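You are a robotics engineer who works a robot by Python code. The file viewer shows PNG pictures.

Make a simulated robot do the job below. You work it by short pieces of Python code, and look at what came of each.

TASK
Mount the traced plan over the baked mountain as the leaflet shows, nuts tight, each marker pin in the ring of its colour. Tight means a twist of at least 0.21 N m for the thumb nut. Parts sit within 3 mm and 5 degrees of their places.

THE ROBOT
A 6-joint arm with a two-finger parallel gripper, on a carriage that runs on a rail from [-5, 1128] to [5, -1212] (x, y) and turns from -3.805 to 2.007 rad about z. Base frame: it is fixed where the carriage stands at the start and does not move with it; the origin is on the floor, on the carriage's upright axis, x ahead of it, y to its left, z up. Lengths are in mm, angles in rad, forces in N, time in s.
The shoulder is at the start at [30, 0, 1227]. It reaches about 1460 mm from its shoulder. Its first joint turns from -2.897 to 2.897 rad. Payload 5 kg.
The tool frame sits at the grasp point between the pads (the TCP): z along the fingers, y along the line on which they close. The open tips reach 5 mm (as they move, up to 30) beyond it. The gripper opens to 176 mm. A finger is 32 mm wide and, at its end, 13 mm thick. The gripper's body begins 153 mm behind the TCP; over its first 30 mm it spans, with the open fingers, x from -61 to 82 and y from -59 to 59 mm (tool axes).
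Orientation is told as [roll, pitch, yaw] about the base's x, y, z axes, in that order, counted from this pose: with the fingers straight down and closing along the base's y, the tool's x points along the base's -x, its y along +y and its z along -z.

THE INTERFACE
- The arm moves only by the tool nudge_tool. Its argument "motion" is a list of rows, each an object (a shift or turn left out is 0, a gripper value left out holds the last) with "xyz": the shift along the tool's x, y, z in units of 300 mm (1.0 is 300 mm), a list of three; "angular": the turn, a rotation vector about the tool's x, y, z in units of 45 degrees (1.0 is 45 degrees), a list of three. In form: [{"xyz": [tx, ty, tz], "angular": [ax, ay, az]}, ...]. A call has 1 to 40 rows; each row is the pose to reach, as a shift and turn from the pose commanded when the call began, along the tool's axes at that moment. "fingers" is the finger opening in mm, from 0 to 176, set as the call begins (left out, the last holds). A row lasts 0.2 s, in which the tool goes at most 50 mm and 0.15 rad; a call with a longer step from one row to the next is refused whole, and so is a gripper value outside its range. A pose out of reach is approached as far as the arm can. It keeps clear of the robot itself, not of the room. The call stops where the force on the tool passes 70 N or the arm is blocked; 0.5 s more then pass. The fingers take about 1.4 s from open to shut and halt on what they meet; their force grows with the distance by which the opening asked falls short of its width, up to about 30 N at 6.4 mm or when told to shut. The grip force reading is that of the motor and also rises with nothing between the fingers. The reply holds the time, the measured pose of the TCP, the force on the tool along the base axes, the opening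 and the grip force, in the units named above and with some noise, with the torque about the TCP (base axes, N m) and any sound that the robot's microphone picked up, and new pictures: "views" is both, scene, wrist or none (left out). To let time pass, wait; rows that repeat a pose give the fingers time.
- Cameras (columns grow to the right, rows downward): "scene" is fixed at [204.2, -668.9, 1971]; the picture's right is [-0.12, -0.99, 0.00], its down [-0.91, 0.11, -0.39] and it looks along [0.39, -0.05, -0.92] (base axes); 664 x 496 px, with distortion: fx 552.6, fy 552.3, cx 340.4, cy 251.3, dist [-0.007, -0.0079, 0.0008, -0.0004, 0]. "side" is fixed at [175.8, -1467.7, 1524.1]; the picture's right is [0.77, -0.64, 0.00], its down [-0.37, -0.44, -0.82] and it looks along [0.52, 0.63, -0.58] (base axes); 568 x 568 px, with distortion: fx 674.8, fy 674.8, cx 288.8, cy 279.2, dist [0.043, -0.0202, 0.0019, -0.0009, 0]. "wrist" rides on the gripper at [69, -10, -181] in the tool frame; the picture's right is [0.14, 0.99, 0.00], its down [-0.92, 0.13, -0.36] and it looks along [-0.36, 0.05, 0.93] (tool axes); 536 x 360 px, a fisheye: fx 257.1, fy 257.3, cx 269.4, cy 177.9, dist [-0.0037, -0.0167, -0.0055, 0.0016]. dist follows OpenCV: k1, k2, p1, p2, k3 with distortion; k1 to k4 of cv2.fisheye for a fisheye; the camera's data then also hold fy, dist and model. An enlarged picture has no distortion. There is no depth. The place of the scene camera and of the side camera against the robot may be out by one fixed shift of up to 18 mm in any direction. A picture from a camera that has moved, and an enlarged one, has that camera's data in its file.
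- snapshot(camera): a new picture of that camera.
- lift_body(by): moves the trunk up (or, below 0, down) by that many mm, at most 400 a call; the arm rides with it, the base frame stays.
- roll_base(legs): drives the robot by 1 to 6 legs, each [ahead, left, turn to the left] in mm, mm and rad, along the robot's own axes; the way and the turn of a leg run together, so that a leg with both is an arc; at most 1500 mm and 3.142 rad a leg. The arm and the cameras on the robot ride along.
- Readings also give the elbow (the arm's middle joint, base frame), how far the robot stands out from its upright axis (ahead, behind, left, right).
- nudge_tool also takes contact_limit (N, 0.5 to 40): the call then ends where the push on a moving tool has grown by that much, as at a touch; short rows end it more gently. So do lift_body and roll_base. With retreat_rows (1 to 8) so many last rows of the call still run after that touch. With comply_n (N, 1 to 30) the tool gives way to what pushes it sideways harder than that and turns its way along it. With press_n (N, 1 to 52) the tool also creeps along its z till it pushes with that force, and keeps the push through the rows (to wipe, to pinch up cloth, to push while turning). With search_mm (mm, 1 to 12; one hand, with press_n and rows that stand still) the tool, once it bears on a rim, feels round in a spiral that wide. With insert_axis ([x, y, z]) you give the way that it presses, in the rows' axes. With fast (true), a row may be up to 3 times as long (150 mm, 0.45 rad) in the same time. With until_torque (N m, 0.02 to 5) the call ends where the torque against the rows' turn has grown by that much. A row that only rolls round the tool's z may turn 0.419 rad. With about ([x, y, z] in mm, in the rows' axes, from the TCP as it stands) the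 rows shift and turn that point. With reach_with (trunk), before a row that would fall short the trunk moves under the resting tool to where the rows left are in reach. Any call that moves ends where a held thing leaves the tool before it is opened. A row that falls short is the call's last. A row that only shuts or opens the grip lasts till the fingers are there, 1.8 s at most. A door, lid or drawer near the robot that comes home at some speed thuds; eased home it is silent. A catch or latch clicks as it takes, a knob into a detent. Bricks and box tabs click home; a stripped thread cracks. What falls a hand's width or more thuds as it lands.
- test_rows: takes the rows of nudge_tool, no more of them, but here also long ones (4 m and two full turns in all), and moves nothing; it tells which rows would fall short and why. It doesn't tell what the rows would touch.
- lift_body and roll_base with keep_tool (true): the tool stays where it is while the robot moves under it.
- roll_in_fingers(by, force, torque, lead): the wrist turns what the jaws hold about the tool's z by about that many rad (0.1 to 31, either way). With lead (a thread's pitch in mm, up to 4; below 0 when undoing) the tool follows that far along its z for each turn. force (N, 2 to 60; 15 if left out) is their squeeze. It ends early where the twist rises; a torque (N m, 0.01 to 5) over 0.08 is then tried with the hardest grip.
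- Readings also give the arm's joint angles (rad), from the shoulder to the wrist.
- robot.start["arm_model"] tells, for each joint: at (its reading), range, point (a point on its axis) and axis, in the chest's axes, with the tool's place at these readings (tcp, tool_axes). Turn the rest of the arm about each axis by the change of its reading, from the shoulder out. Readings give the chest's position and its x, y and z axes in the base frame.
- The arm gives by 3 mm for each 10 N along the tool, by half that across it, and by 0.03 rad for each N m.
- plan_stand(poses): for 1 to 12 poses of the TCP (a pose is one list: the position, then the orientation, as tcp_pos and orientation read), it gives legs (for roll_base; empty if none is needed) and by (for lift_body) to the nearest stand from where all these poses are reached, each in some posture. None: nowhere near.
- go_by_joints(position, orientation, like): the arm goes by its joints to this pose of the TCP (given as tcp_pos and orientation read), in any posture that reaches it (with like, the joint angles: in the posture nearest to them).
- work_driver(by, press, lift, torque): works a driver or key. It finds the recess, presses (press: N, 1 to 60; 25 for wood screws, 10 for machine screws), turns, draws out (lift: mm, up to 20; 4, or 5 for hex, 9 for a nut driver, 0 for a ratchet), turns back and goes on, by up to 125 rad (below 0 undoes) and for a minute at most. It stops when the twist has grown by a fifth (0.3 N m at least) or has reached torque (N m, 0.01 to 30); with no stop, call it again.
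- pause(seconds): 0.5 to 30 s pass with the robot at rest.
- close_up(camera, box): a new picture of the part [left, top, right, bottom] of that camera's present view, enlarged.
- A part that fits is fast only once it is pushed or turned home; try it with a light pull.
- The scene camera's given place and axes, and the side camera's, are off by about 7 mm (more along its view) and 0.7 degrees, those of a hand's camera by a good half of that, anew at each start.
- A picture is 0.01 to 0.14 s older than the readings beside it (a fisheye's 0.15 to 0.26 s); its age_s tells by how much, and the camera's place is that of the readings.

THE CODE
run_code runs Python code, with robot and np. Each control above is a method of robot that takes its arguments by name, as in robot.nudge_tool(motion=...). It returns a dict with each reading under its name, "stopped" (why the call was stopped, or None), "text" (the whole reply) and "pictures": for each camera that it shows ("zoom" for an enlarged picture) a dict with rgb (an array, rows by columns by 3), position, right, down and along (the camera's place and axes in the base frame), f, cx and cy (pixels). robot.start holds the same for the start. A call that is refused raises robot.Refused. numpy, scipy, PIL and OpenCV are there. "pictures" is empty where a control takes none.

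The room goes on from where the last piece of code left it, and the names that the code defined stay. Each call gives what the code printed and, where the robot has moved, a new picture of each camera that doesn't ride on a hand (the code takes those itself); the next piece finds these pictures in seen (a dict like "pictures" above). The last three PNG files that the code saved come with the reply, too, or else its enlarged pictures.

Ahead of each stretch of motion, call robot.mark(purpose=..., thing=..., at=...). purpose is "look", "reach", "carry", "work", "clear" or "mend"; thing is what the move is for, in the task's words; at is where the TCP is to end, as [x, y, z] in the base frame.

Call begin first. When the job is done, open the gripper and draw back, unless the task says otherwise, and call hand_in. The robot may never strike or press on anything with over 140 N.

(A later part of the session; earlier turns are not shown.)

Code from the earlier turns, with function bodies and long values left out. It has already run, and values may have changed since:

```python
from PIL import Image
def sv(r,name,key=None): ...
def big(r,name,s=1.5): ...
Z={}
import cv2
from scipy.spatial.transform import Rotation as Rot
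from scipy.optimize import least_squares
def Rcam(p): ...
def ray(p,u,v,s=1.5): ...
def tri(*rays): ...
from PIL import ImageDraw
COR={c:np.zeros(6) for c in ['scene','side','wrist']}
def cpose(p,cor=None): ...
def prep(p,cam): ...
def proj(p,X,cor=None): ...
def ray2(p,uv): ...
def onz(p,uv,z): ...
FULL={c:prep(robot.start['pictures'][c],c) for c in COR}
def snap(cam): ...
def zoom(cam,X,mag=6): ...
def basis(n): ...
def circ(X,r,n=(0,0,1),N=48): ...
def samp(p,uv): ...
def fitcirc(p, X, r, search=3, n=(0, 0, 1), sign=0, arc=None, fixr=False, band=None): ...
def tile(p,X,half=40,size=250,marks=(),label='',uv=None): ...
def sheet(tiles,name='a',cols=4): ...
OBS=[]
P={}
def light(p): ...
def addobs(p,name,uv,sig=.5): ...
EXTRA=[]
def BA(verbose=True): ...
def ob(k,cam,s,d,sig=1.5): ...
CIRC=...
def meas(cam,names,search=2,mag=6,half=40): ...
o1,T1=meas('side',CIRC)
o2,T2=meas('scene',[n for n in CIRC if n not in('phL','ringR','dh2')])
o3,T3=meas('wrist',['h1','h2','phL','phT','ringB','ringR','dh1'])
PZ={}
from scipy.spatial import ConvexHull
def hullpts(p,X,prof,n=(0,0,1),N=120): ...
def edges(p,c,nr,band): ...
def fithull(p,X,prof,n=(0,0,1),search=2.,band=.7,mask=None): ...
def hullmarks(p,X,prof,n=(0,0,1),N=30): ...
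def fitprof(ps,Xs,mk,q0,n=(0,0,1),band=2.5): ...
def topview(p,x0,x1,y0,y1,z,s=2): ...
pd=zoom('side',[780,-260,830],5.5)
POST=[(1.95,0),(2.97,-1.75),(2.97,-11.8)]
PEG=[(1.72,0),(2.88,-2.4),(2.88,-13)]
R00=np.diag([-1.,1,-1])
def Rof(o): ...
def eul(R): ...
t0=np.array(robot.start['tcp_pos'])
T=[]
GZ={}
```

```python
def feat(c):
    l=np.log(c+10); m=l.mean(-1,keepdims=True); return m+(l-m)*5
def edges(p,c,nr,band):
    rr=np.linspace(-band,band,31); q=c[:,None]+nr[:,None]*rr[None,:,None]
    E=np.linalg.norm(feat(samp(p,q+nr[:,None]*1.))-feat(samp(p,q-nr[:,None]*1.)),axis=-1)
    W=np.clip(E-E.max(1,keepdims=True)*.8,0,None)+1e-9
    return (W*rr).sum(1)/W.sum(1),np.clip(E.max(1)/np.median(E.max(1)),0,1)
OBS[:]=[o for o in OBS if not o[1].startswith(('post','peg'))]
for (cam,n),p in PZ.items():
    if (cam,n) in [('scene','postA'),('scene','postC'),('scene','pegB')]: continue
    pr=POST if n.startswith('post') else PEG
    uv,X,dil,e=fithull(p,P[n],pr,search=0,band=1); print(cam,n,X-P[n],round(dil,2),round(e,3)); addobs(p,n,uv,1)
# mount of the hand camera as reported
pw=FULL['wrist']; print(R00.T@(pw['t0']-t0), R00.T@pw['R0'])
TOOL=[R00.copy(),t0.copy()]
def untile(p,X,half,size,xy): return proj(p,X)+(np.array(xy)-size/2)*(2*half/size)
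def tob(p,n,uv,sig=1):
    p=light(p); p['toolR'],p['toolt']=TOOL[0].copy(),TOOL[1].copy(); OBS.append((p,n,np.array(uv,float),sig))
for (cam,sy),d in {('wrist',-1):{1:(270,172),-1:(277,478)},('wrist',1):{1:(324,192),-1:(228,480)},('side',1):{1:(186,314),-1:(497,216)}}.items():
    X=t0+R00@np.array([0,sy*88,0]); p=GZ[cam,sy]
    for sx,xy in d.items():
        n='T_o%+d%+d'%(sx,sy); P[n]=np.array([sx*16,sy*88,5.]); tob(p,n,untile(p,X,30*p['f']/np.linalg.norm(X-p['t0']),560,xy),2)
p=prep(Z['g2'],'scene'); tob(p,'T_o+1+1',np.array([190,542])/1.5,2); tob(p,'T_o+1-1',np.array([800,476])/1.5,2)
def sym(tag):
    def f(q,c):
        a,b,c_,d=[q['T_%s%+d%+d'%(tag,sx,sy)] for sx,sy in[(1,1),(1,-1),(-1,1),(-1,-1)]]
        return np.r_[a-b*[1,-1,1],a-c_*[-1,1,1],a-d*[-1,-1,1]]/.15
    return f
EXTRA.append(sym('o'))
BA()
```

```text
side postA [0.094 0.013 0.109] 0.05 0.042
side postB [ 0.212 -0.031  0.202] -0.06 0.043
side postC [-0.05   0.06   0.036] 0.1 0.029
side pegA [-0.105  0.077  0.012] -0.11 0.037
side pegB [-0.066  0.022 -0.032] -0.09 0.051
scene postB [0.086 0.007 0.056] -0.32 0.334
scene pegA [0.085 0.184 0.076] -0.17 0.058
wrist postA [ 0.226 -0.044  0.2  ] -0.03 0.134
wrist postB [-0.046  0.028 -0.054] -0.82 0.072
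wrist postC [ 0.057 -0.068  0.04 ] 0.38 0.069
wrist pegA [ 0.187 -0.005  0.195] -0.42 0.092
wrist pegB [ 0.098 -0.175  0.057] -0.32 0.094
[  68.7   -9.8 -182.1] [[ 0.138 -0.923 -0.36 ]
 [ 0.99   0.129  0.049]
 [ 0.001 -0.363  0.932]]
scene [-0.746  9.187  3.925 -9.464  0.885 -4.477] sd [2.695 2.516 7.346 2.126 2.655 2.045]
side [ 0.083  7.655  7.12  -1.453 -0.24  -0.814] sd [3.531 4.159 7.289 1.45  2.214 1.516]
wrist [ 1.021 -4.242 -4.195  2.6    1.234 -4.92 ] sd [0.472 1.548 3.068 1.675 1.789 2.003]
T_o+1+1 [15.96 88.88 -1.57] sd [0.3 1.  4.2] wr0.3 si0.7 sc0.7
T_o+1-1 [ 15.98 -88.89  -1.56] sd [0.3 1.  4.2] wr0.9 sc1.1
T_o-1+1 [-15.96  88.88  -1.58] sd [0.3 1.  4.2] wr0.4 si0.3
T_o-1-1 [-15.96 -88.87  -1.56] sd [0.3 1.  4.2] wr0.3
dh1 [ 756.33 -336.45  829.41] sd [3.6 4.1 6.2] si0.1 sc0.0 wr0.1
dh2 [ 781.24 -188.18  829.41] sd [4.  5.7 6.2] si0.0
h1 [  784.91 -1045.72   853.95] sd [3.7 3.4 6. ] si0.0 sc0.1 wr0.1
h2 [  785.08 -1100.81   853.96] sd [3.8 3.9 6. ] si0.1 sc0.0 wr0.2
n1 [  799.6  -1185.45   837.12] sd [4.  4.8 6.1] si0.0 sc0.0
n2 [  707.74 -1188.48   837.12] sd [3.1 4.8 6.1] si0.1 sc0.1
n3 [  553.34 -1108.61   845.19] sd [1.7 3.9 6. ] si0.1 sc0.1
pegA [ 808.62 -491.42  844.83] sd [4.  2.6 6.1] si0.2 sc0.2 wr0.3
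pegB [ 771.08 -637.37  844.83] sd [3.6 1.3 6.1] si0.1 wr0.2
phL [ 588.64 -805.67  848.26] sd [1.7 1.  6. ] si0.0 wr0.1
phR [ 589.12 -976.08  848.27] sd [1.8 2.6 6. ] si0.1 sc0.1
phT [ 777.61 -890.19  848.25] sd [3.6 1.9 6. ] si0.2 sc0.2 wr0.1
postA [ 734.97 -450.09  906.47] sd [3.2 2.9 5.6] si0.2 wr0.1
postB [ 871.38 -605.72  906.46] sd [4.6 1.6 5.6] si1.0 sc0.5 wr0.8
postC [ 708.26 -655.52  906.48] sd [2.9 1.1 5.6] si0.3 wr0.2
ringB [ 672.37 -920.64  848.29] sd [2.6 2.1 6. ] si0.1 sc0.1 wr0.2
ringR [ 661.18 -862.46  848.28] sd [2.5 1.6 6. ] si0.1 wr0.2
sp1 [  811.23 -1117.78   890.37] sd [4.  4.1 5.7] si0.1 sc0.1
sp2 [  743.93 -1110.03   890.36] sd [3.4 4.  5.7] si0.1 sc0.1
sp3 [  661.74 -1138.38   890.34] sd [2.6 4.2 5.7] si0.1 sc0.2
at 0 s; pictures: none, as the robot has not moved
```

```python
pg=prep(Z['g1'],'side')
for i,xy in enumerate([(217,89),(18,127),(252,278),(65,322)]):
    o,d=ray2(pg,np.array(xy)/1.5); X=o+d*(t0[1]-59-o[1])/d[1]; P['T_s%d'%i]=R00.T@(X-t0)
def screws(ids=range(4),cam='side',search=3):
    T=[];out=[]
    for i in ids:
        n='T_s%d'%i; X0=TOOL[0]@P[n]+TOOL[1]; p=zoom(cam,X0)
        if p is None: continue
        X,r,e=fitcirc(p,X0,2.6,search,n=TOOL[0][:,1],sign=1); print(n,X-X0,round(r,2),round(e,3)); out.append((p,n,proj(p,X)))
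        T.append(tile(p,X,30,200,[circ(X,r,TOOL[0][:,1],16)],n))
    return out,T
so,T=screws()
for p,n,uv in so: tob(p,n,uv,1.5)
from scipy.spatial.transform import Slerp
def Ry(deg): return Rof([0,0,np.radians(deg)])
CMD=[R00.copy(),np.array([426.6,-724.1,1094.])]
LOG=[]
def path(wps,vmax=46,wmax=.14,blend=60,ease=True,start=None,nmin=1):
    start=start or CMD
    Ps=[start[1]]+[np.array(w[0],float) for w in wps]; Rs=[start[0]]
    for w in wps: Rs.append(Rs[-1] if w[1] is None else w[1])
    L=[max(np.linalg.norm(Ps[i+1]-Ps[i]),Rot.from_matrix(Rs[i].T@Rs[i+1]).magnitude()*vmax/wmax,1e-6) for i in range(len(wps))]
    S=np.r_[0,np.cumsum(L)]; sl=Slerp(S,Rot.from_matrix(Rs)); Ps=np.array(Ps)
    lin=lambda s:np.array([np.interp(s,S,Ps[:,k]) for k in range(3)])
    def pos(s):
        for i in range(1,len(S)-1):
            b=min(blend,L[i-1]/2,L[i]/2)
            if abs(s-S[i])<b:
                u=(s-S[i]+b)/(2*b); return (1-u)**2*lin(S[i]-b)+2*u*(1-u)*Ps[i]+u*u*lin(S[i]+b)
        return lin(s)
    for n in range(nmin,200):
        k=np.arange(n); v=np.minimum(1,np.minimum(k+.7,n-k-.5)/2.6) if ease else np.ones(n)
        if v.sum()*vmax>=S[-1]: break
    ss=np.minimum(np.cumsum(v)/v.sum()*S[-1],S[-1])
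    return [(sl(s).as_matrix(),pos(s)) for s in ss]
def rows(pl):
    R,t=CMD
    return [dict(xyz=(R.T@(p-t)/300).tolist(),angular=(Rot.from_matrix(R.T@Q).as_rotvec()/(np.pi/4)).tolist()) for Q,p in pl]
def show(r):
    print('t',r['clock'],'stop',r['stopped'],'tcp',r['tcp_pos'],'ori',r['orientation'],'F',r['contact_force'],'M',r['moment'],'w',r['grip_width'],r['gripper_force'])
def run(pl,hold=0,**kw):
    global last
    pl=pl+[pl[-1]]*hold
    r=robot.nudge_tool(motion=rows(pl),**kw); last=r
    if r['stopped'] or 'press_n' in kw or 'comply_n' in kw: CMD[:]=[Rof(r['orientation']) if 'comply_n' in kw else pl[-1][0],np.array(r['tcp_pos'],float)]; print(r['text'])
    else: CMD[:]=[pl[-1][0],pl[-1][1].copy()]
    TOOL[:]=[Rof(r['orientation']),np.array(r['tcp_pos'],float)]
    show(r); print('   cmd',CMD[1],eul(CMD[0]),'err',TOOL[1]-CMD[1],'j',r['joint angles']); LOG.append(([CMD[0].copy(),CMD[1].copy()],{k:v for k,v in r.items() if k!='pictures'}))
    return r
robot.mark(purpose='reach',thing='baked mountain',at=[750,-256,860])
r=run(path([([620,-450,1050],Ry(19))]),fingers=70); print(r['text'])
pw=snap('wrist'); print(TOOL[0].T@(pw['t0']-TOOL[1]), TOOL[0].T@pw['R0'],pw['age_s'])
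pw=snap('wrist'); print(TOOL[0].T@(pw['t0']-TOOL[1]),pw['age_s'])
Image.fromarray(pw['rgb']).resize((1072,720),Image.LANCZOS).save('b.png'); sheet(T,'a')
```

```text
T_s0 [ 0.164  0.    -0.083] 2.12 0.039
T_s1 [0.037 0.    0.082] 2.12 0.04
T_s2 [0.051 0.    0.012] 2.11 0.034
T_s3 [-0.207  0.    -0.196] 2.12 0.039
t 2.5 stop None tcp [620.1, -447.7, 1051.8] ori [0.001, 0.0, 0.33] F [-0.2, -0.3, 0.1] M [0.02, -0.03, 0.0] w 70.3 0.1
   cmd [ 620. -450. 1050.] [0.    0.    0.332] err [0.1 2.3 1.8] j [0.649, 0.627, 0.0, 1.855, -0.003, 0.661, -0.974]
clock: 2.5
tcp_pos: [620.1, -447.7, 1051.8]
orientation: [0.001, 0.0, 0.33]
contact_force: [-0.2, -0.3, 0.1]
moment: [0.02, -0.03, 0.0]
grip_width: 70.3
gripper_force: 0.1
joint angles: [0.649, 0.627, 0.0, 1.855, -0.003, 0.661, -0.974]
elbow: [362.3, -252.3, 1729.4]
joints allow a turn about the tool's z of: [4.014, -1.92]
trunk travel left (down, up): [-194.0, 156.0]
robot x, y, heading: [-2.0, 2.3, 0.002]
stands out: [693.0, 247.0, 1358.0, 1443.0]
chest position: [-0.1, -0.0, 1228.5]
chest axes: [[1.0, -0.0001, 0.0001], [0.0001, 1.0, 0.0002], [-0.0001, -0.0002, 1.0]]
[  69.251  -10.664 -180.811] [[ 0.136 -0.924 -0.356]
 [ 0.991  0.128  0.048]
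 [ 0.001 -0.36   0.933]] 0.217
[  69.251  -10.664 -180.811] 0.217
at 2 s; pictures: scene, side, b.png, a.png
```

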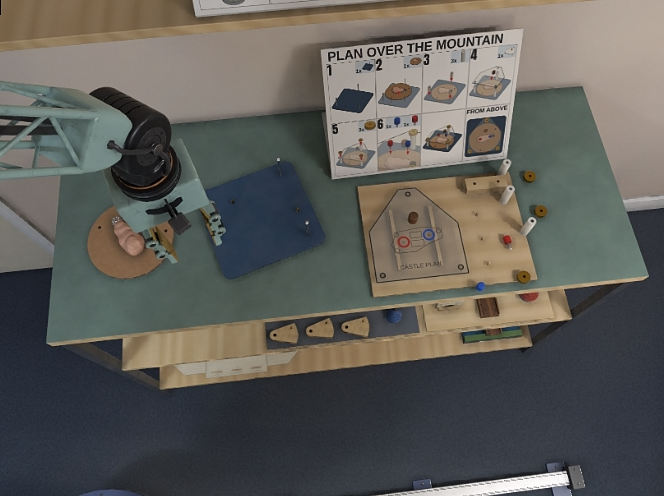

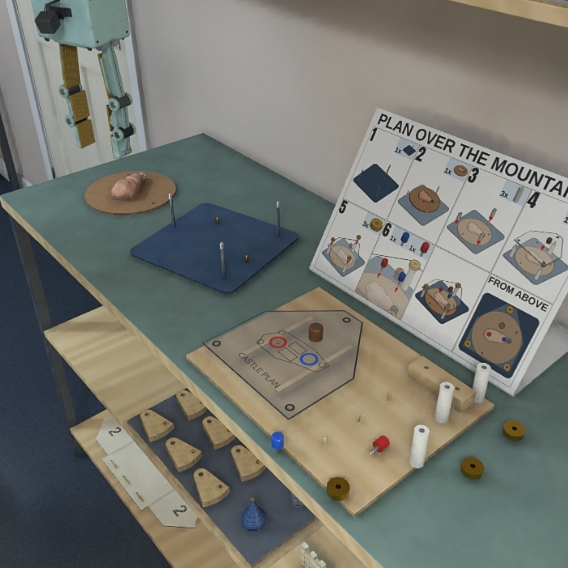

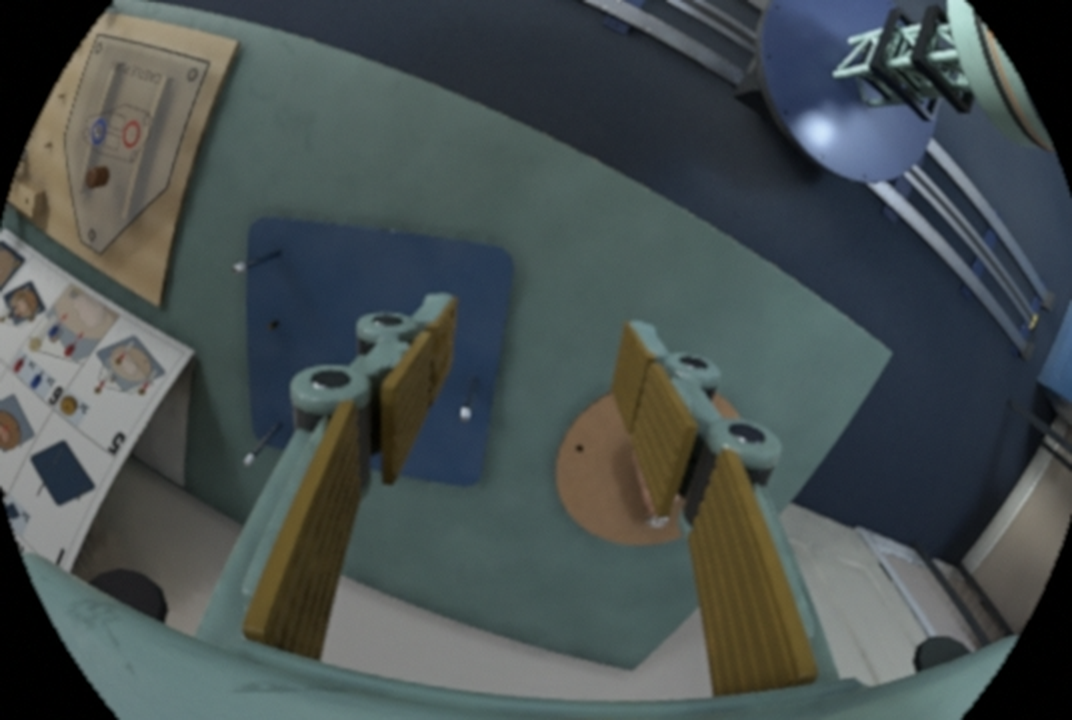

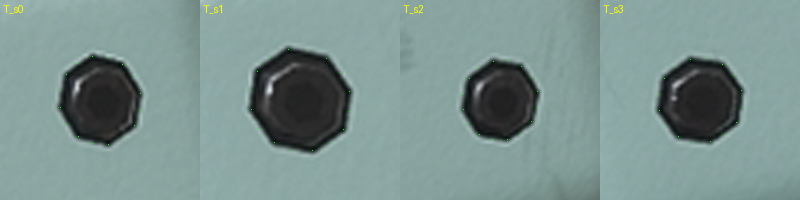

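```python
AM=robot.start['arm_model']
def FK(r):
    R=np.eye(3);t=np.zeros(3)
    for q,q0,pt,ax in zip(r['joint angles'],AM['at'],AM['point'],AM['axis']):
        Q=Rot.from_rotvec(np.array(ax)*(q-q0)).as_matrix(); tt=np.array(pt)-Q@pt; t=R@tt+t; R=R@Q
    C=np.array(r['chest axes']).T
    return C@R@np.array(AM['tool_axes']).T, C@(R@AM['tcp']+t)+r['chest position']
for rr in[robot.start,last]: R,t=FK(rr); print(t,eul(R))
MT=np.array([69.,-10,-181]); al=-MT/np.linalg.norm(MT); rt=np.array([.138,.9904,0]); rt-=al*(al@rt); rt/=np.linalg.norm(rt)
MR=np.array([[.137,.9906,0.0005],[-.9235,.1285,-.3615],[-.358,.0488,.9324]]).T; u,s,vt=np.linalg.svd(MR); MR=u@vt
def toolfromcam(p=None):
    p=p or FULL['wrist']; R=p['R0']@MR.T; return R,p['t0']-R@MT
VIEWS=[toolfromcam(prep(robot.start['pictures']['wrist'],'wrist'))]
for o in OBS: o[0]['view']=0
def newview():
    snap('wrist'); VIEWS.append(toolfromcam()); TOOL[:]=VIEWS[-1]; print('view',len(VIEWS)-1,TOOL[1],eul(TOOL[0]),'FK',FK(last)[1],eul(FK(last)[0]))
def addobs(p,name,uv,sig=.5):
    p=light(p); p['view']=len(VIEWS)-1; OBS.append((p,name,np.array(uv,float),sig))
tob=addobs
VC={}
def BA(verbose=True,only=None):
    names=sorted({o[1] for o in OBS}); cams=list(COR); nv=len(VIEWS); N=len(names)
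    P0=np.array([P[n] for n in names],float)
    ci=np.array([cams.index(o[0]['cam']) for o in OBS]); ni=np.array([names.index(o[1]) for o in OBS]); vi=np.array([o[0]['view'] for o in OBS])
    isT=np.array([o[1].startswith('T_') for o in OBS]); isW=ci==2
    R0=np.array([o[0]['R0'] for o in OBS]); T0=np.array([o[0]['t0'] for o in OBS]); F=np.array([o[0]['f'] for o in OBS]); C=np.array([[o[0]['cx'],o[0]['cy']] for o in OBS]); UV=np.array([o[2] for o in OBS]); SG=np.array([o[3] for o in OBS])
    VR=np.array([v[0] for v in VIEWS]); VT=np.array([v[1] for v in VIEWS])
    sc=np.array([1,1,1,.001,.001,.001]); pri=np.array([[9,9,11,9,9,9]]*2+[[3,3,4,6,6,6]])
    def res(x):
        cor=x[:18].reshape(3,6)*sc; pts=x[18:18+3*N].reshape(N,3); vc=x[18+3*N:].reshape(nv,6)*sc
        Rc=Rot.from_rotvec(cor[:,3:]).as_matrix(); Rv=Rot.from_rotvec(vc[:,3:]).as_matrix()
        X=pts[ni].copy(); X[isT]=np.einsum('nij,nj->ni',(Rv@VR)[vi[isT]],X[isT])+(VT+vc[:,:3])[vi[isT]]
        X[isW]=np.einsum('nji,nj->ni',Rv[vi[isW]],X[isW]-(VT+vc[:,:3])[vi[isW]])+VT[vi[isW]]
        q=np.einsum('nji,nj->ni',Rc[ci],np.einsum('nji,nj->ni',R0,X-T0)-cor[ci,:3])
        d=dict(zip(names,pts))
        return np.concatenate([((F[:,None]*q[:,:2]/q[:,2:]+C-UV)/SG[:,None]).ravel(),(x[:18].reshape(3,6)/pri).ravel(),(vc/[.4,.4,.4,.0013,.0013,.0013]).ravel(),((pts-P0)/300).ravel()]+[np.atleast_1d(f(d,None)) for f in EXTRA])
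    x0=np.concatenate([COR[c]/sc for c in cams]+[P0.ravel()]+[VC.get(i,np.zeros(6)) for i in range(nv)])
    s=least_squares(res,x0,loss='soft_l1',f_scale=2.5,max_nfev=40,x_scale='jac')
    for i,c in enumerate(cams): COR[c]=s.x[6*i:6*i+6]*sc
    P.update(dict(zip(names,s.x[18:18+3*N].reshape(N,3).copy()))); VC.update(dict(enumerate(s.x[18+3*N:].reshape(nv,6).copy())))
    sd=np.sqrt(np.diag(np.linalg.pinv(s.jac.T@s.jac)))
    v=VC[nv-1]; TOOL[:]=[Rot.from_rotvec(v[3:]/1000).as_matrix()@VIEWS[-1][0],VIEWS[-1][1]+v[:3]]
    if verbose:
        for i,c in enumerate(COR): print(c,s.x[6*i:6*i+6].round(1),'sd',sd[6*i:6*i+6].round(1))
        print('views',np.array([VC[i] for i in range(max(0,nv-3),nv)]).round(1),'tool',TOOL[1],eul(TOOL[0]))
        for i,n in enumerate(names):
            if only is None or n.startswith(only): print(n,P[n].round(2),'sd',sd[18+3*i:21+3*i].round(1),' '.join(['%s%.1f'%(o[0]['cam'][:2],np.linalg.norm(s.fun[2*j:2*j+2])*o[3]) for j,o in enumerate(OBS) if o[1]==n][-8:]))
def cpose(p,cor=None):
    c=COR[p['cam']]; R=p['R0']; t=p['t0']+R@c[:3]; R=R@Rot.from_rotvec(c[3:]).as_matrix()
    if p['cam']=='wrist':
        i=p.get('view',len(VIEWS)-1)
        if i in VC:
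            Q=Rot.from_rotvec(VC[i][3:]/1000).as_matrix(); t=Q@(t-VIEWS[i][1])+VIEWS[i][1]+VC[i][:3]; R=Q@R
    return R,t
for n in['phL','phR','phT']: CIRC[n]=(6.65,1)
for n in['ringB','ringR']: CIRC[n]=(13.55,1)
HULL={n:POST for n in['postA','postB','postC']}; HULL.update(pegA=PEG,pegB=PEG)
def meas(cam,names,search=2,mag=6):
    T=[];out=[]
    for n in names:
        p=zoom(cam,P[n],mag)
        if p is None: continue
        ppm=p['f']/np.linalg.norm(P[n]-p['t0'])
        if n in CIRC:
            r0,sg=CIRC[n]; X,r,e=fitcirc(p,P[n],r0,search,sign=sg); uv=proj(p,X)
            T.append(tile(p,X,max(20,2*r*ppm),200,[circ(X,r,N=16),X],cam+' '+n))
        else:
            uv,X,r,e=fithull(p,P[n],HULL[n],search=search); T.append(tile(p,X-[0,0,5],11*ppm,200,[X,hullmarks(p,X,HULL[n])],cam+' '+n))
        out.append((p,n,uv,X,r,e)); print(cam,n,(X-P[n]).round(2),'r %.2f e %.3f'%(r,e))
    return out,T
def accept(out,skip=()):
    for p,n,uv,X,r,e in out:
        if (p['cam'],n) not in skip: addobs(p,n,uv,(.5 if n in CIRC else 1)*(1.6 if p['cam']=='wrist' else 1))
newview()
o1,T1=meas('scene',['phL','ringR','postB','postC','pegA','pegB']); o2,T2=meas('wrist',['phL','phT','ringR','ringB','postA','postB','postC','pegB','dh1'],search=8)
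so,T3=screws([2,3],search=8)
sheet(T1+T2+T3,'a',6)
def padtiles(w,z,name='b'):
    global GZ; T=[];GZ={}
    for cam in ['wrist','side']:
        for sy in(-1,1):
            X=TOOL[1]+TOOL[0]@np.array([0,sy*w/2,z]); p=zoom(cam,X,5 if cam=='wrist' else 6); h=26*p['f']/np.linalg.norm(X-p['t0']); GZ[cam,sy]=(p,proj(p,X),h)
            T.append(tile(p,X,h,560,[[TOOL[1]+TOOL[0]@np.array([sx*16,sy*w/2,z]) for sx in(-1,1)]],cam+str(sy)))
    sheet(T,name,2)
padtiles(70,22)
```

```text
[ 426.486 -724.284 1095.607] [-0.001 -0.    -0.   ]
[ 619.858 -448.312 1050.989] [0.    0.002 0.327]
view 1 [ 619.848 -448.743 1051.473] [0.    0.002 0.329] FK [ 619.858 -448.312 1050.989] [0.    0.002 0.327]
scene phL [-0.08  0.14  0.  ] r 6.64 e 0.041
scene ringR [-0.11 -0.04  0.  ] r 13.55 e 0.052
scene postB [0.03 0.09 0.03] r -0.23 e 0.231
scene postC [-0.02  0.12 -0.01] r 0.13 e 0.037
scene pegA [0.02 0.03 0.01] r -0.21 e 0.063
scene pegB [0.02 0.15 0.02] r -0.19 e 0.057
wrist phL [-0.47  1.91  0.  ] r 6.55 e 0.044
wrist phT [-1.65  2.57  0.  ] r 6.45 e 0.037
wrist ringR [-1.02  2.19  0.  ] r 13.35 e 0.048
wrist ringB [-1.18  3.26  0.  ] r 13.60 e 0.156
wrist postA [-0.92 -0.46 -0.55] r 0.16 e 0.029
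wrist postB [-0.65 -0.28 -0.52] r 0.01 e 0.067
wrist postC [-1.12 -0.11 -0.47] r 0.18 e 0.063
wrist pegB [-0.99 -0.07 -0.52] r -0.34 e 0.051
wrist dh1 [-0.97 -0.29  0.  ] r 3.71 e 0.030
T_s2 [ 0.767  0.262 -1.371] 2.1 0.034
T_s3 [ 0.325  0.111 -1.333] 2.11 0.029
at 2 s; pictures: a.png, b.png
```

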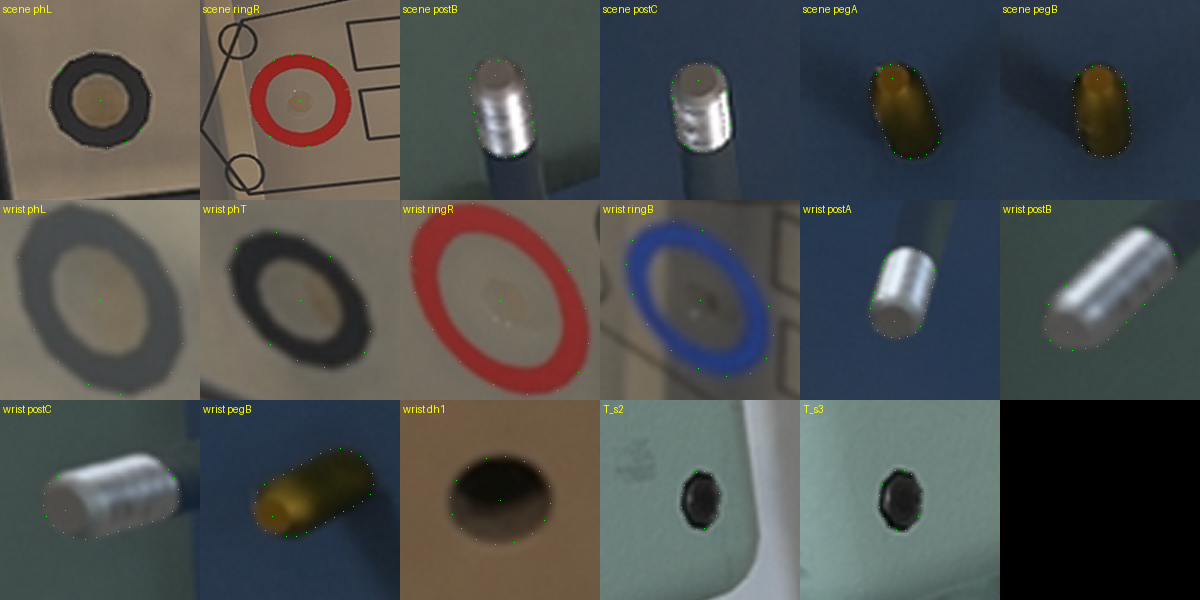

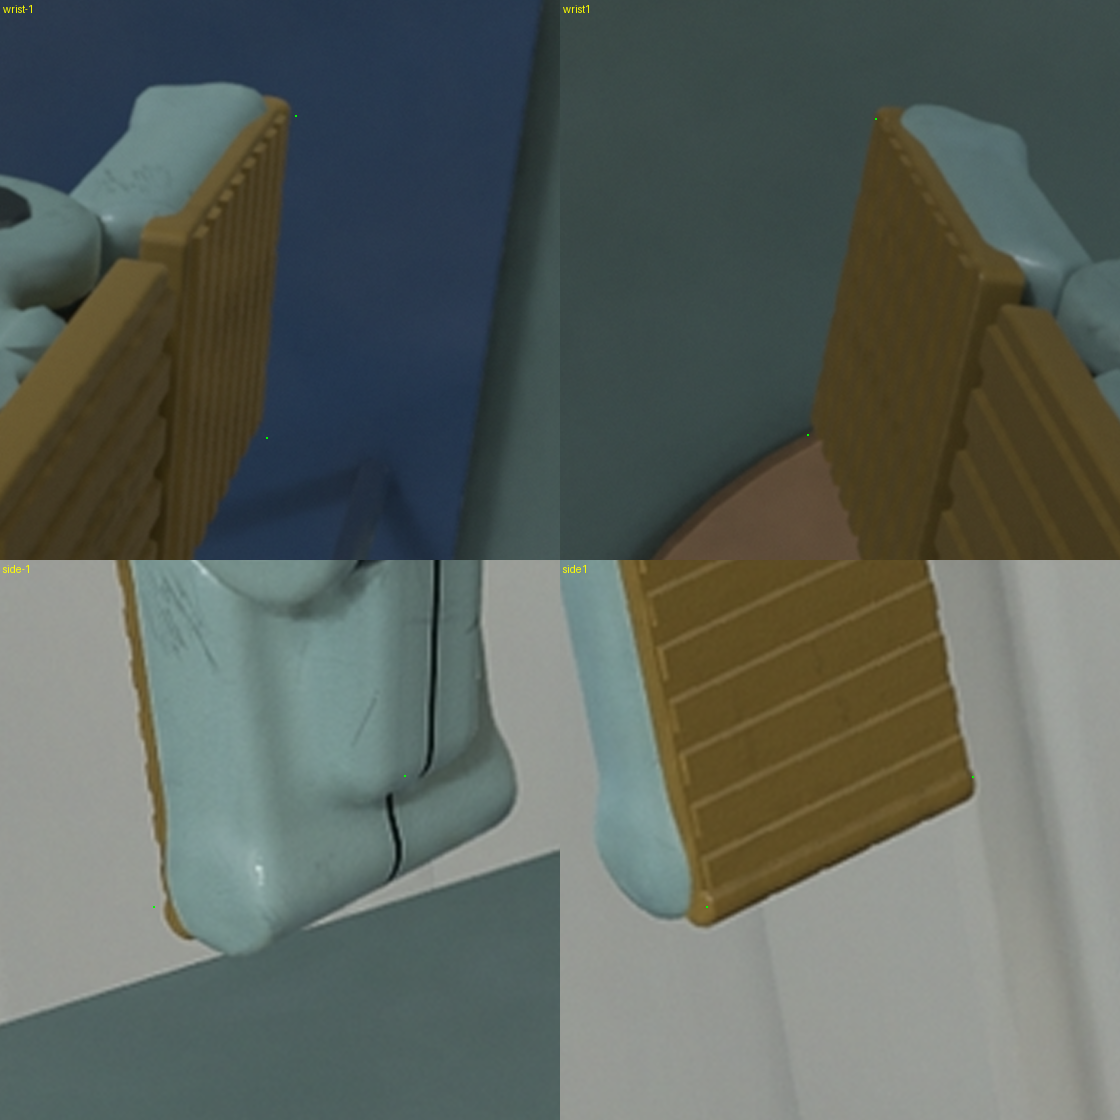

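```python
accept(o1); accept([o for o in o2 if not o[1].startswith(('ph','ring'))])
for p,n,uv,X,r,e in o2:
    if n.startswith(('ph','ring')): addobs(p,n,uv,2)
for p,n,uv in so: addobs(p,n,uv,.7)
def padobs(tag,w,z,D):
    for (cam,sy),d in D.items():
        p,c,h=GZ[cam,sy]
        for sx,xy in d.items():
            n='T_%s%+d%+d'%(tag,sx,sy); P[n]=np.array([sx*16,sy*w/2,z],float); addobs(p,n,c+(np.array(xy)-280)*(2*h/560),2)
    EXTRA.append(sym(tag))
padobs('m',70,23,{('wrist',-1):{1:(291,102),-1:(263,422)},('wrist',1):{1:(319,108),-1:(251,424)},('side',1):{1:(150,367),-1:(416,235)}})
BA()
pm2=zoom('scene',[745,-255,845],6); topview(pm2,660,850,-350,-160,842,5).save('a.png')
pd=zoom('side',[755,-255,835],5.5); print(fitcirc(pd,[753,-252,P['dh1'][2]],89,search=4,band=2),fitcirc(pm2,[753,-252,P['dh1'][2]],89,search=4,band=2))
pl=prep(robot.close_up(camera='side',box=[450,280,550,385])['pictures']['zoom'],'side')
```

```text
scene [ -2.4   7.3   4.7 -10.8   2.3  -5.9] sd [1.9 2.5 3.9 1.9 1.7 1.5]
side [ 2.1  6.4  7.5 -1.6 -2.4 -1. ] sd [1.8 3.4 3.1 1.1 1.5 1.2]
wrist [ 1.3 -2.9 -5.3  4.8  0.2 -6.1] sd [0.4 1.4 3.6 1.6 1.6 1.5]
views [[-0.   0.   0.   0.9 -0.4 -0.1]
 [ 0.1 -0.   0.  -1.1  0.1  0.1]] tool [ 619.899 -448.766 1051.478] [-0.001  0.002  0.329]
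T_m+1+1 [16.05 35.69 22.9 ] sd [0.2 0.2 3.9] wr0.5 si0.4
T_m+1-1 [ 16.06 -35.69  22.9 ] sd [0.2 0.3 3.9] wr0.2
T_m-1+1 [-16.07  35.7   22.89] sd [0.2 0.3 3.9] wr0.8 si0.2
T_m-1-1 [-16.04 -35.68  22.9 ] sd [0.2 0.3 3.9] wr0.7
T_o+1+1 [15.96 89.09 -1.23] sd [0.2 0.4 3.9] wr0.3 si0.3 sc1.1
T_o+1-1 [ 15.98 -89.11  -1.24] sd [0.2 0.4 3.9] wr0.9 sc0.6
T_o-1+1 [-15.96  89.09  -1.23] sd [0.2 0.4 3.9] wr0.7 si0.8
T_o-1-1 [-15.97 -89.09  -1.24] sd [0.2 0.4 3.9] wr0.3
T_s0 [ -31.21  -59.35 -231.64] sd [109.9 269.1  74.5] si0.0
T_s1 [  30.9   -59.2  -231.76] sd [ 87.8 276.5  76.5] si0.0
T_s2 [ -31.13  -59.14 -172.46] sd [1.  1.3 3.9] si0.3 si0.1
T_s3 [  30.95  -59.   -172.52] sd [0.8 1.2 3.9] si0.1 si0.0
dh1 [ 754.71 -337.63  831.57] sd [0.9 0.9 4.1] si0.1 sc0.2 wr0.0 wr0.0
dh2 [ 779.3  -189.47  831.57] sd [1.2 1.5 4.1] si0.0
h1 [  784.82 -1045.28   855.35] sd [1.3 1.2 4. ] si0.1 sc0.2 wr0.0
h2 [  785.06 -1100.32   855.36] sd [1.3 1.3 4. ] si0.1 sc0.1 wr0.2
n1 [  799.62 -1184.84   838.59] sd [1.5 1.5 4. ] si0.1 sc0.1
n2 [  707.97 -1188.     838.59] sd [1.3 1.5 4. ] si0.0 sc0.1
n3 [  553.8  -1108.41   846.59] sd [1.1 1.2 4. ] si0.1 sc0.1
pegA [ 807.38 -491.9   846.53] sd [0.9 0.8 4. ] si0.1 sc0.1 wr0.2 sc0.1
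pegB [ 770.21 -637.5   846.53] sd [0.9 0.6 4. ] si0.2 wr0.1 sc0.3 wr0.5
phL [ 588.6  -805.57  849.61] sd [0.7 0.6 4. ] si0.1 wr0.0 sc0.1 wr0.9
phR [ 589.34 -975.92  849.62] sd [0.9 0.9 4. ] si0.1 sc0.1
phT [ 777.34 -889.88  849.6 ] sd [1.1 0.8 4. ] si0.2 sc0.1 wr0.1 wr1.3
postA [ 733.88 -450.66  908.05] sd [0.7 0.7 4. ] si0.5 wr0.2 wr0.7
postB [ 870.27 -605.8   908.04] sd [1.1 0.7 4. ] si1.2 sc0.7 wr1.2 sc0.2 wr0.7
postC [ 707.65 -655.61  908.06] sd [0.7 0.5 4. ] si0.2 wr0.2 sc0.4 wr0.9
ringB [ 672.36 -920.44  849.65] sd [0.9 0.8 4. ] si0.2 sc0.1 wr0.2 wr1.0
ringR [ 661.07 -862.32  849.64] sd [0.9 0.7 4. ] si0.1 wr0.2 sc0.3 wr0.7
sp1 [  811.31 -1117.19   891.61] sd [1.4 1.3 4. ] si0.1 sc0.2
sp2 [  744.15 -1109.54   891.6 ] sd [1.3 1.3 4. ] si0.1 sc0.1
sp3 [  662.16 -1137.98   891.58] sd [1.2 1.3 4. ] si0.1 sc0.2
(array([ 750.072, -255.502,  831.568]), np.float64(89.04126628517967), 0.716903488161293) (array([ 749.679, -255.508,  831.568]), np.float64(88.96354487112316), 0.5837284758426408)
at 2 s; pictures: a.png
```

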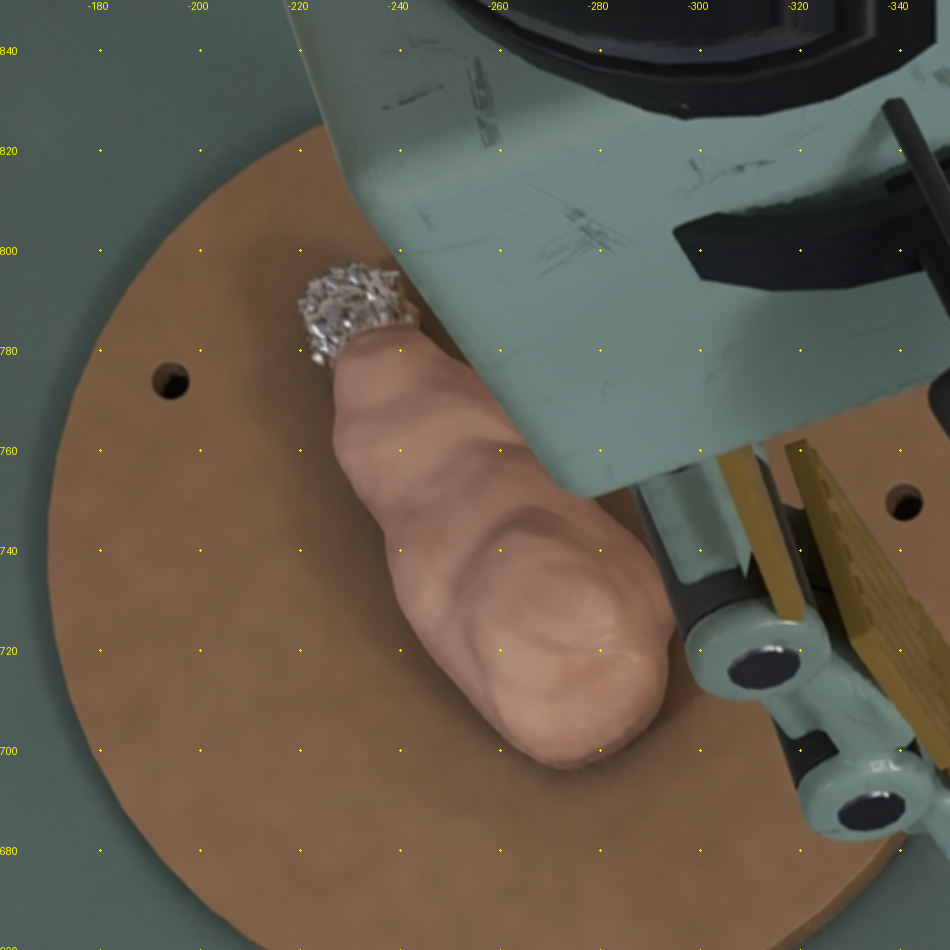

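```python
o1,T1=meas('scene',['dh1','dh2']); accept(o1)
EXTRA.append(lambda q,c:(q['T_o+1+1'][2]-4.6)/.6)
BA(only=('dh','peg','post','T_m+1+1','T_s2'))
src=np.array([(507,240),(481,706),(165,517),(559,424),(282,589)],float)/1.5; dst=np.array([P[n][:2] for n in['postA','postB','postC','pegA','pegB']])
H,_=cv2.findHomography(src,dst); print(cv2.perspectiveTransform(src[None],H)[0]-dst)
def ang(v): return np.degrees(np.arctan2(v[1],v[0]))
da=ang(P['pegA']-P['pegB'])-ang(P['dh2']-P['dh1']); print('turn',da, np.linalg.norm(P['pegA']-P['pegB']),np.linalg.norm(P['dh2']-P['dh1']))
def rz(deg): return Rot.from_euler('z',deg,degrees=True).as_matrix()
s=5;xs=np.arange(850,660,-1/s); ys=np.arange(-160,-350,-1/s); G=np.stack([*np.meshgrid(xs,ys,indexing='ij')],-1)
G2=(G-(P['dh1']+P['dh2'])[:2]/2)@rz(da)[:2,:2].T+(P['pegA']+P['pegB'])[:2]/2
im=Image.fromarray(samp(pl,cv2.perspectiveTransform(G2,np.linalg.inv(H))).astype('uint8')); d=ImageDraw.Draw(im)
for x in range(660,850,20):
    d.text((0,(850-x)*s),str(x))
    for y in range(-340,-160,20): d.ellipse([(-160-y)*s-1,(850-x)*s-1,(-160-y)*s+1,(850-x)*s+1],fill='yellow'); d.text(((-160-y)*s,0),str(y))
c=np.array([741,-260,0])
for sy in(-1,1):
    q=[c+rz(30)@[sx*16,sy*24,0] for sx in(-1,1)]; d.line([((-160-a[1])*s,(850-a[0])*s) for a in q],fill='lime',width=2)
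im.save('a.png')
```

```text
scene dh1 [-0.03 -0.08  0.  ] r 3.77 e 0.023
scene dh2 [-0.09 -0.12  0.  ] r 3.77 e 0.023
scene [ -2.4   9.2   9.4 -11.    2.4  -5.9] sd [1.9 2.1 2.2 1.8 1.7 1.5]
side [ 2.1 11.  10.4 -1.7 -2.4 -1. ] sd [1.8 1.3 2.4 1.1 1.5 1.2]
wrist [ 1.3 -4.9 -0.3  4.9  0.1 -6.1] sd [0.4 0.4 0.9 1.6 1.6 1.5]
views [[-0.1 -0.   0.   0.9 -0.4 -0.1]
 [ 0.1  0.   0.  -1.   0.1  0.1]] tool [ 619.929 -448.728 1051.474] [-0.001  0.002  0.329]
T_m+1+1 [16.07 35.72 28.54] sd [0.2 0.2 0.8] wr0.5 si0.4
T_s2 [ -31.1   -59.18 -166.93] sd [1.  1.3 1. ] si0.3 si0.1
dh1 [ 754.77 -337.57  825.87] sd [0.9 0.9 1.2] si0.2 sc0.2 wr0.0 wr0.1 sc0.1
dh2 [ 779.31 -189.43  825.87] sd [1.  1.2 1.2] si0.1 sc0.0
pegA [ 807.46 -491.88  840.85] sd [1.  0.8 1.1] si0.1 sc0.1 wr0.2 sc0.1
pegB [ 770.27 -637.55  840.85] sd [0.9 0.6 1.1] si0.2 wr0.1 sc0.3 wr0.5
postA [ 733.92 -450.64  902.4 ] sd [0.7 0.7 1. ] si0.4 wr0.2 wr0.6
postB [ 870.37 -605.84  902.39] sd [1.1 0.7 1. ] si1.1 sc0.7 wr1.2 sc0.3 wr0.7
postC [ 707.69 -655.66  902.41] sd [0.7 0.5 1. ] si0.2 wr0.2 sc0.4 wr1.0
[[-0.012 -0.023]
 [-0.008 -0.067]
 [ 0.005 -0.073]
 [ 0.017  0.035]
 [-0.003  0.128]]
turn -4.913894503604553 150.33529337755473 150.15277209703
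at 2 s; pictures: a.png
```

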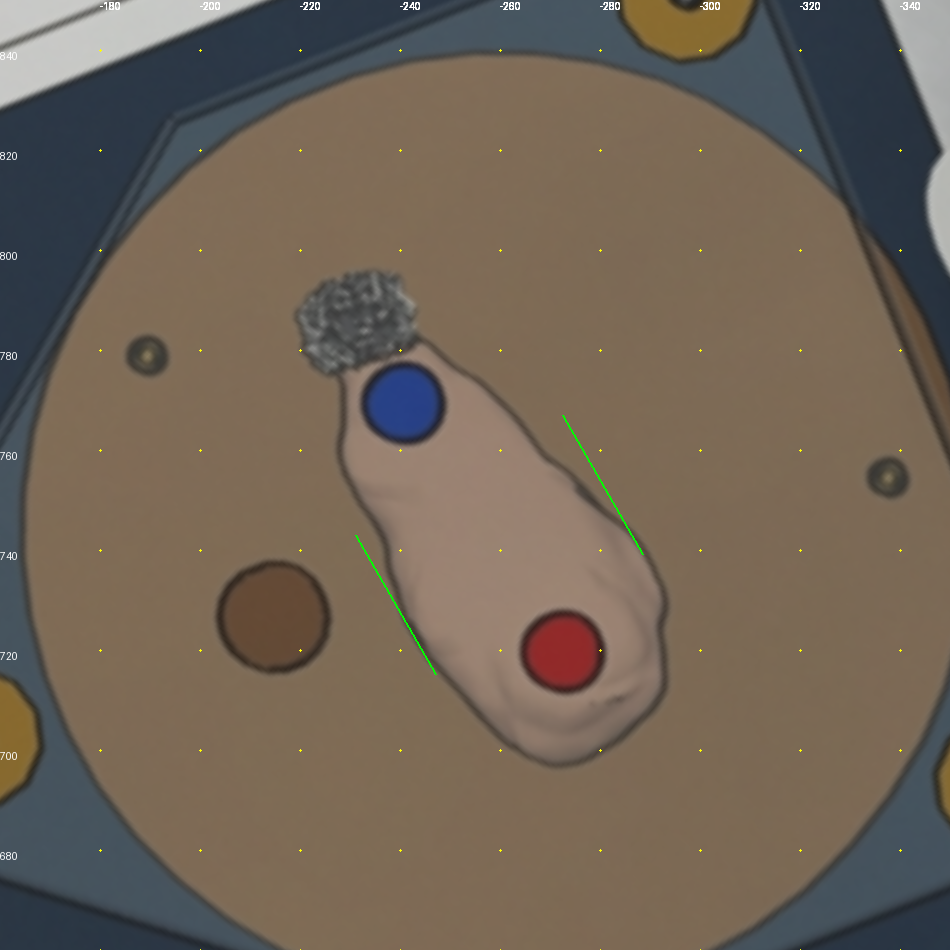

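```python
CMD[1]=CMD[1]+[0,1,1.3]
robot.mark(purpose='reach',thing='baked mountain',at=[742,-260,858.5])
r=run(path([([742,-260,960],Ry(30)),([742,-260,905],None)]))
newview(); Image.fromarray(FULL['wrist']['rgb']).resize((1072,720),Image.LANCZOS).save('b.png')
o1,T1=meas('scene',['postA']); o2,T2=meas('wrist',['postA','postB','postC','pegA','pegB','dh1','dh2'],search=4)
so,T3=screws(search=4); sheet(T1+T2+T3,'a',6)
```

```text
t 4.8 stop None tcp [742.6, -261.5, 904.3] ori [0.003, 0.002, 0.521] F [-0.1, 0.1, 0.4] M [-0.02, 0.05, -0.01] w 70.3 0.1
   cmd [ 742. -260.  905.] [0.    0.    0.524] err [ 0.6 -1.5 -0.7] j [0.353, 0.822, 0.0, 1.848, 0.002, 0.475, -0.876]
view 2 [ 742.933 -261.072  904.555] [0.003 0.001 0.525] FK [ 742.427 -261.857  906.172] [0.003 0.001 0.521]
scene postA [0.09 0.16 0.08] r 0.10 e 0.038
wrist postA [0.41 0.03 0.09] r 0.22 e 0.048
wrist pegA [ 0.57 -0.22  0.46] r -0.32 e 0.039
wrist pegB [ 0.95 -0.09  0.46] r -0.74 e 0.269
wrist dh1 [ 0.58 -0.6   0.  ] r 3.72 e 0.021
wrist dh2 [ 0.22 -0.96  0.  ] r 3.73 e 0.018
T_s0 [-1.392 -0.81   1.141] 2.03 0.044
T_s1 [-1.37  -0.797  1.059] 2.08 0.05
T_s2 [0.203 0.115 0.725] 2.08 0.068
T_s3 [0.191 0.108 0.673] 2.06 0.055
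at 5 s; pictures: scene, side, b.png, a.png
```

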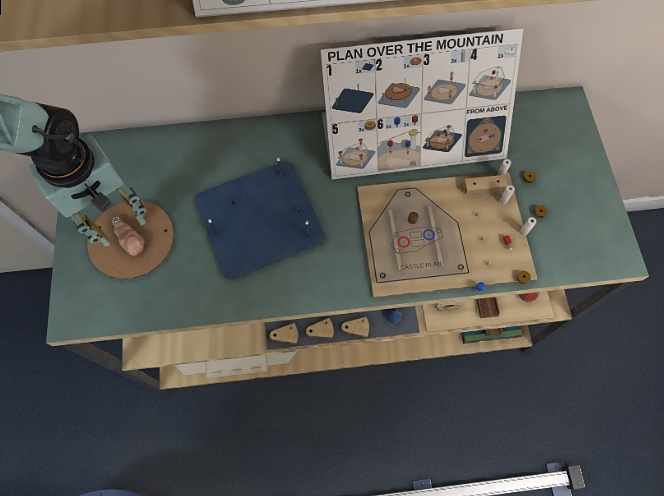

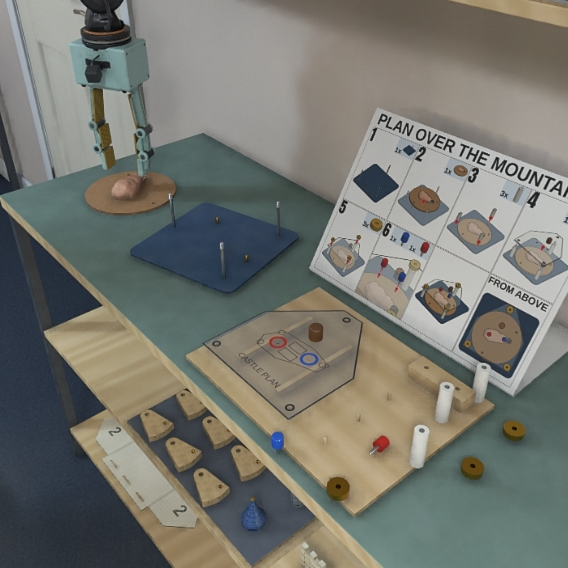

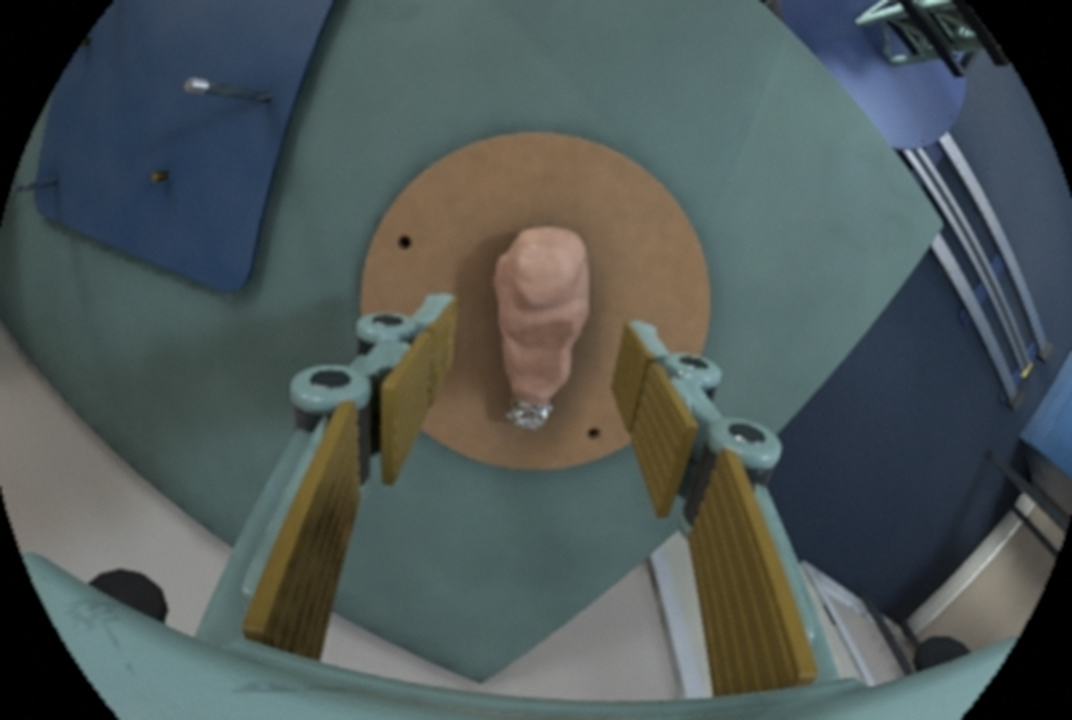

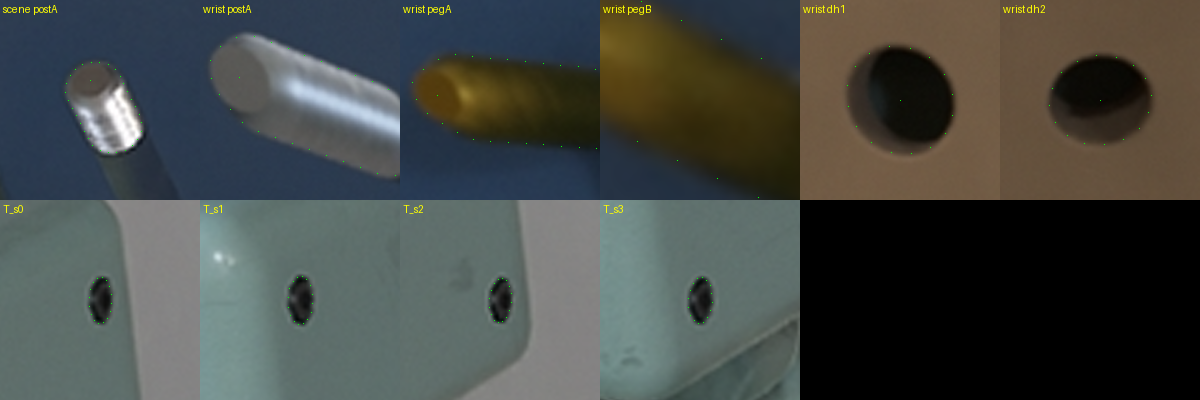

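```python
def wsig(p,uv): return 1+((uv[0]-p['cx'])**2+(uv[1]-p['cy'])**2)/p['f']**2
def accept(out,skip=()):
    for p,n,uv,X,r,e in out:
        if n not in skip: addobs(p,n,uv,(.5 if n in CIRC else 1)*(1.5*wsig(p,uv) if p['cam']=='wrist' else 1))
accept(o1); accept(o2,['pegB'])
for p,n,uv in so: addobs(p,n,uv,.7)
BA(only=('dh','peg','post','T_m+1+1','T_s'))
KEEP={(c,n):zoom(c,X) for c in['scene','side'] for n,X in dict(knob=[712,-890,860],red=[640,-1090,838],blue=[543,-1008,845],nut3=P['n3'],sp1=P['sp1']-[0,0,30]).items()}
r=run(path([([742,-259,859],None)],vmax=25))
r=run([(CMD[0],CMD[1])],fingers=0)
sheet([tile(zoom(c,[748,-258,845],m),[748,-258,845],240,600) for c,m in[('side',6),('scene',6)]],'a')
```

```text
scene [ -3.6   9.7   9.3 -10.5   3.7  -5.4] sd [1.6 2.  1.4 1.7 1.3 1.1]
side [ 1.7 10.5  9.3 -2.4 -1.5 -0.7] sd [1.5 1.1 1.7 0.8 1.1 1.1]
wrist [ 1.5 -5.  -0.1  4.7 -0.9 -5.4] sd [0.3 0.4 0.8 1.4 1.4 1.3]
views [[-0.1 -0.1  0.1  0.8 -0.1 -0.1]
 [ 0.1 -0.1 -0.3 -1.4 -0.7  0.1]
 [-0.1  0.1  0.2  0.4  0.6 -0.3]] tool [ 742.868 -260.925  904.781] [0.004 0.001 0.525]
T_m+1+1 [16.05 35.65 28.44] sd [0.2 0.2 0.8] wr0.8 si0.9
T_s0 [ -30.85  -60.16 -226.64] sd [0.9 0.9 0.9] si0.3 si0.1
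T_s1 [  31.29  -60.05 -226.75] sd [0.7 0.8 0.9] si0.0 si0.0
T_s2 [ -30.6   -60.33 -167.52] sd [0.8 0.8 0.9] si0.4 si0.3 si0.2
T_s3 [  31.45  -60.12 -167.6 ] sd [0.7 0.7 0.8] si0.2 si0.1 si0.1
dh1 [ 755.25 -338.02  825.48] sd [0.4 0.4 0.9] si0.3 sc0.1 wr0.0 wr0.3 sc0.2 wr0.4
dh2 [ 779.77 -190.    825.48] sd [0.5 0.6 0.9] si0.1 sc0.1 wr0.2
pegA [ 807.82 -492.42  840.57] sd [0.6 0.5 0.9] si0.2 sc0.1 wr0.2 sc0.0 wr1.3
pegB [ 770.56 -638.03  840.57] sd [0.6 0.5 0.9] si0.2 wr0.2 sc0.3 wr0.5
postA [ 734.31 -450.92  902.09] sd [0.5 0.4 0.9] si0.3 wr0.2 wr0.9 sc0.3 wr0.9
postB [ 870.75 -606.35  902.08] sd [0.7 0.5 0.9] si1.2 sc0.7 wr1.2 sc0.3 wr0.9
postC [ 707.95 -656.03  902.1 ] sd [0.6 0.4 0.9] si0.2 wr0.2 sc0.4 wr1.3
t 6.2 stop None tcp [741.7, -261.2, 857.1] ori [0.002, 0.0, 0.521] F [-0.2, -0.9, 0.1] M [-0.01, 0.03, -0.04] w 70.3 0.2
   cmd [ 742. -259.  859.] [0.    0.    0.524] err [-0.3 -2.2 -1.9] j [0.353, 0.883, 0.0, 1.85, 0.003, 0.41, -0.878]
t 7.3 stop None tcp [741.3, -261.3, 857.1] ori [0.002, 0.0, 0.521] F [-0.2, -0.7, -0.3] M [0.05, 0.03, -0.04] w 46.9 29.5
   cmd [ 742. -259.  859.] [0.    0.    0.524] err [-0.7 -2.3 -1.9] j [0.353, 0.883, 0.0, 1.852, 0.002, 0.408, -0.876]
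at 7 s; pictures: scene, side, a.png
```

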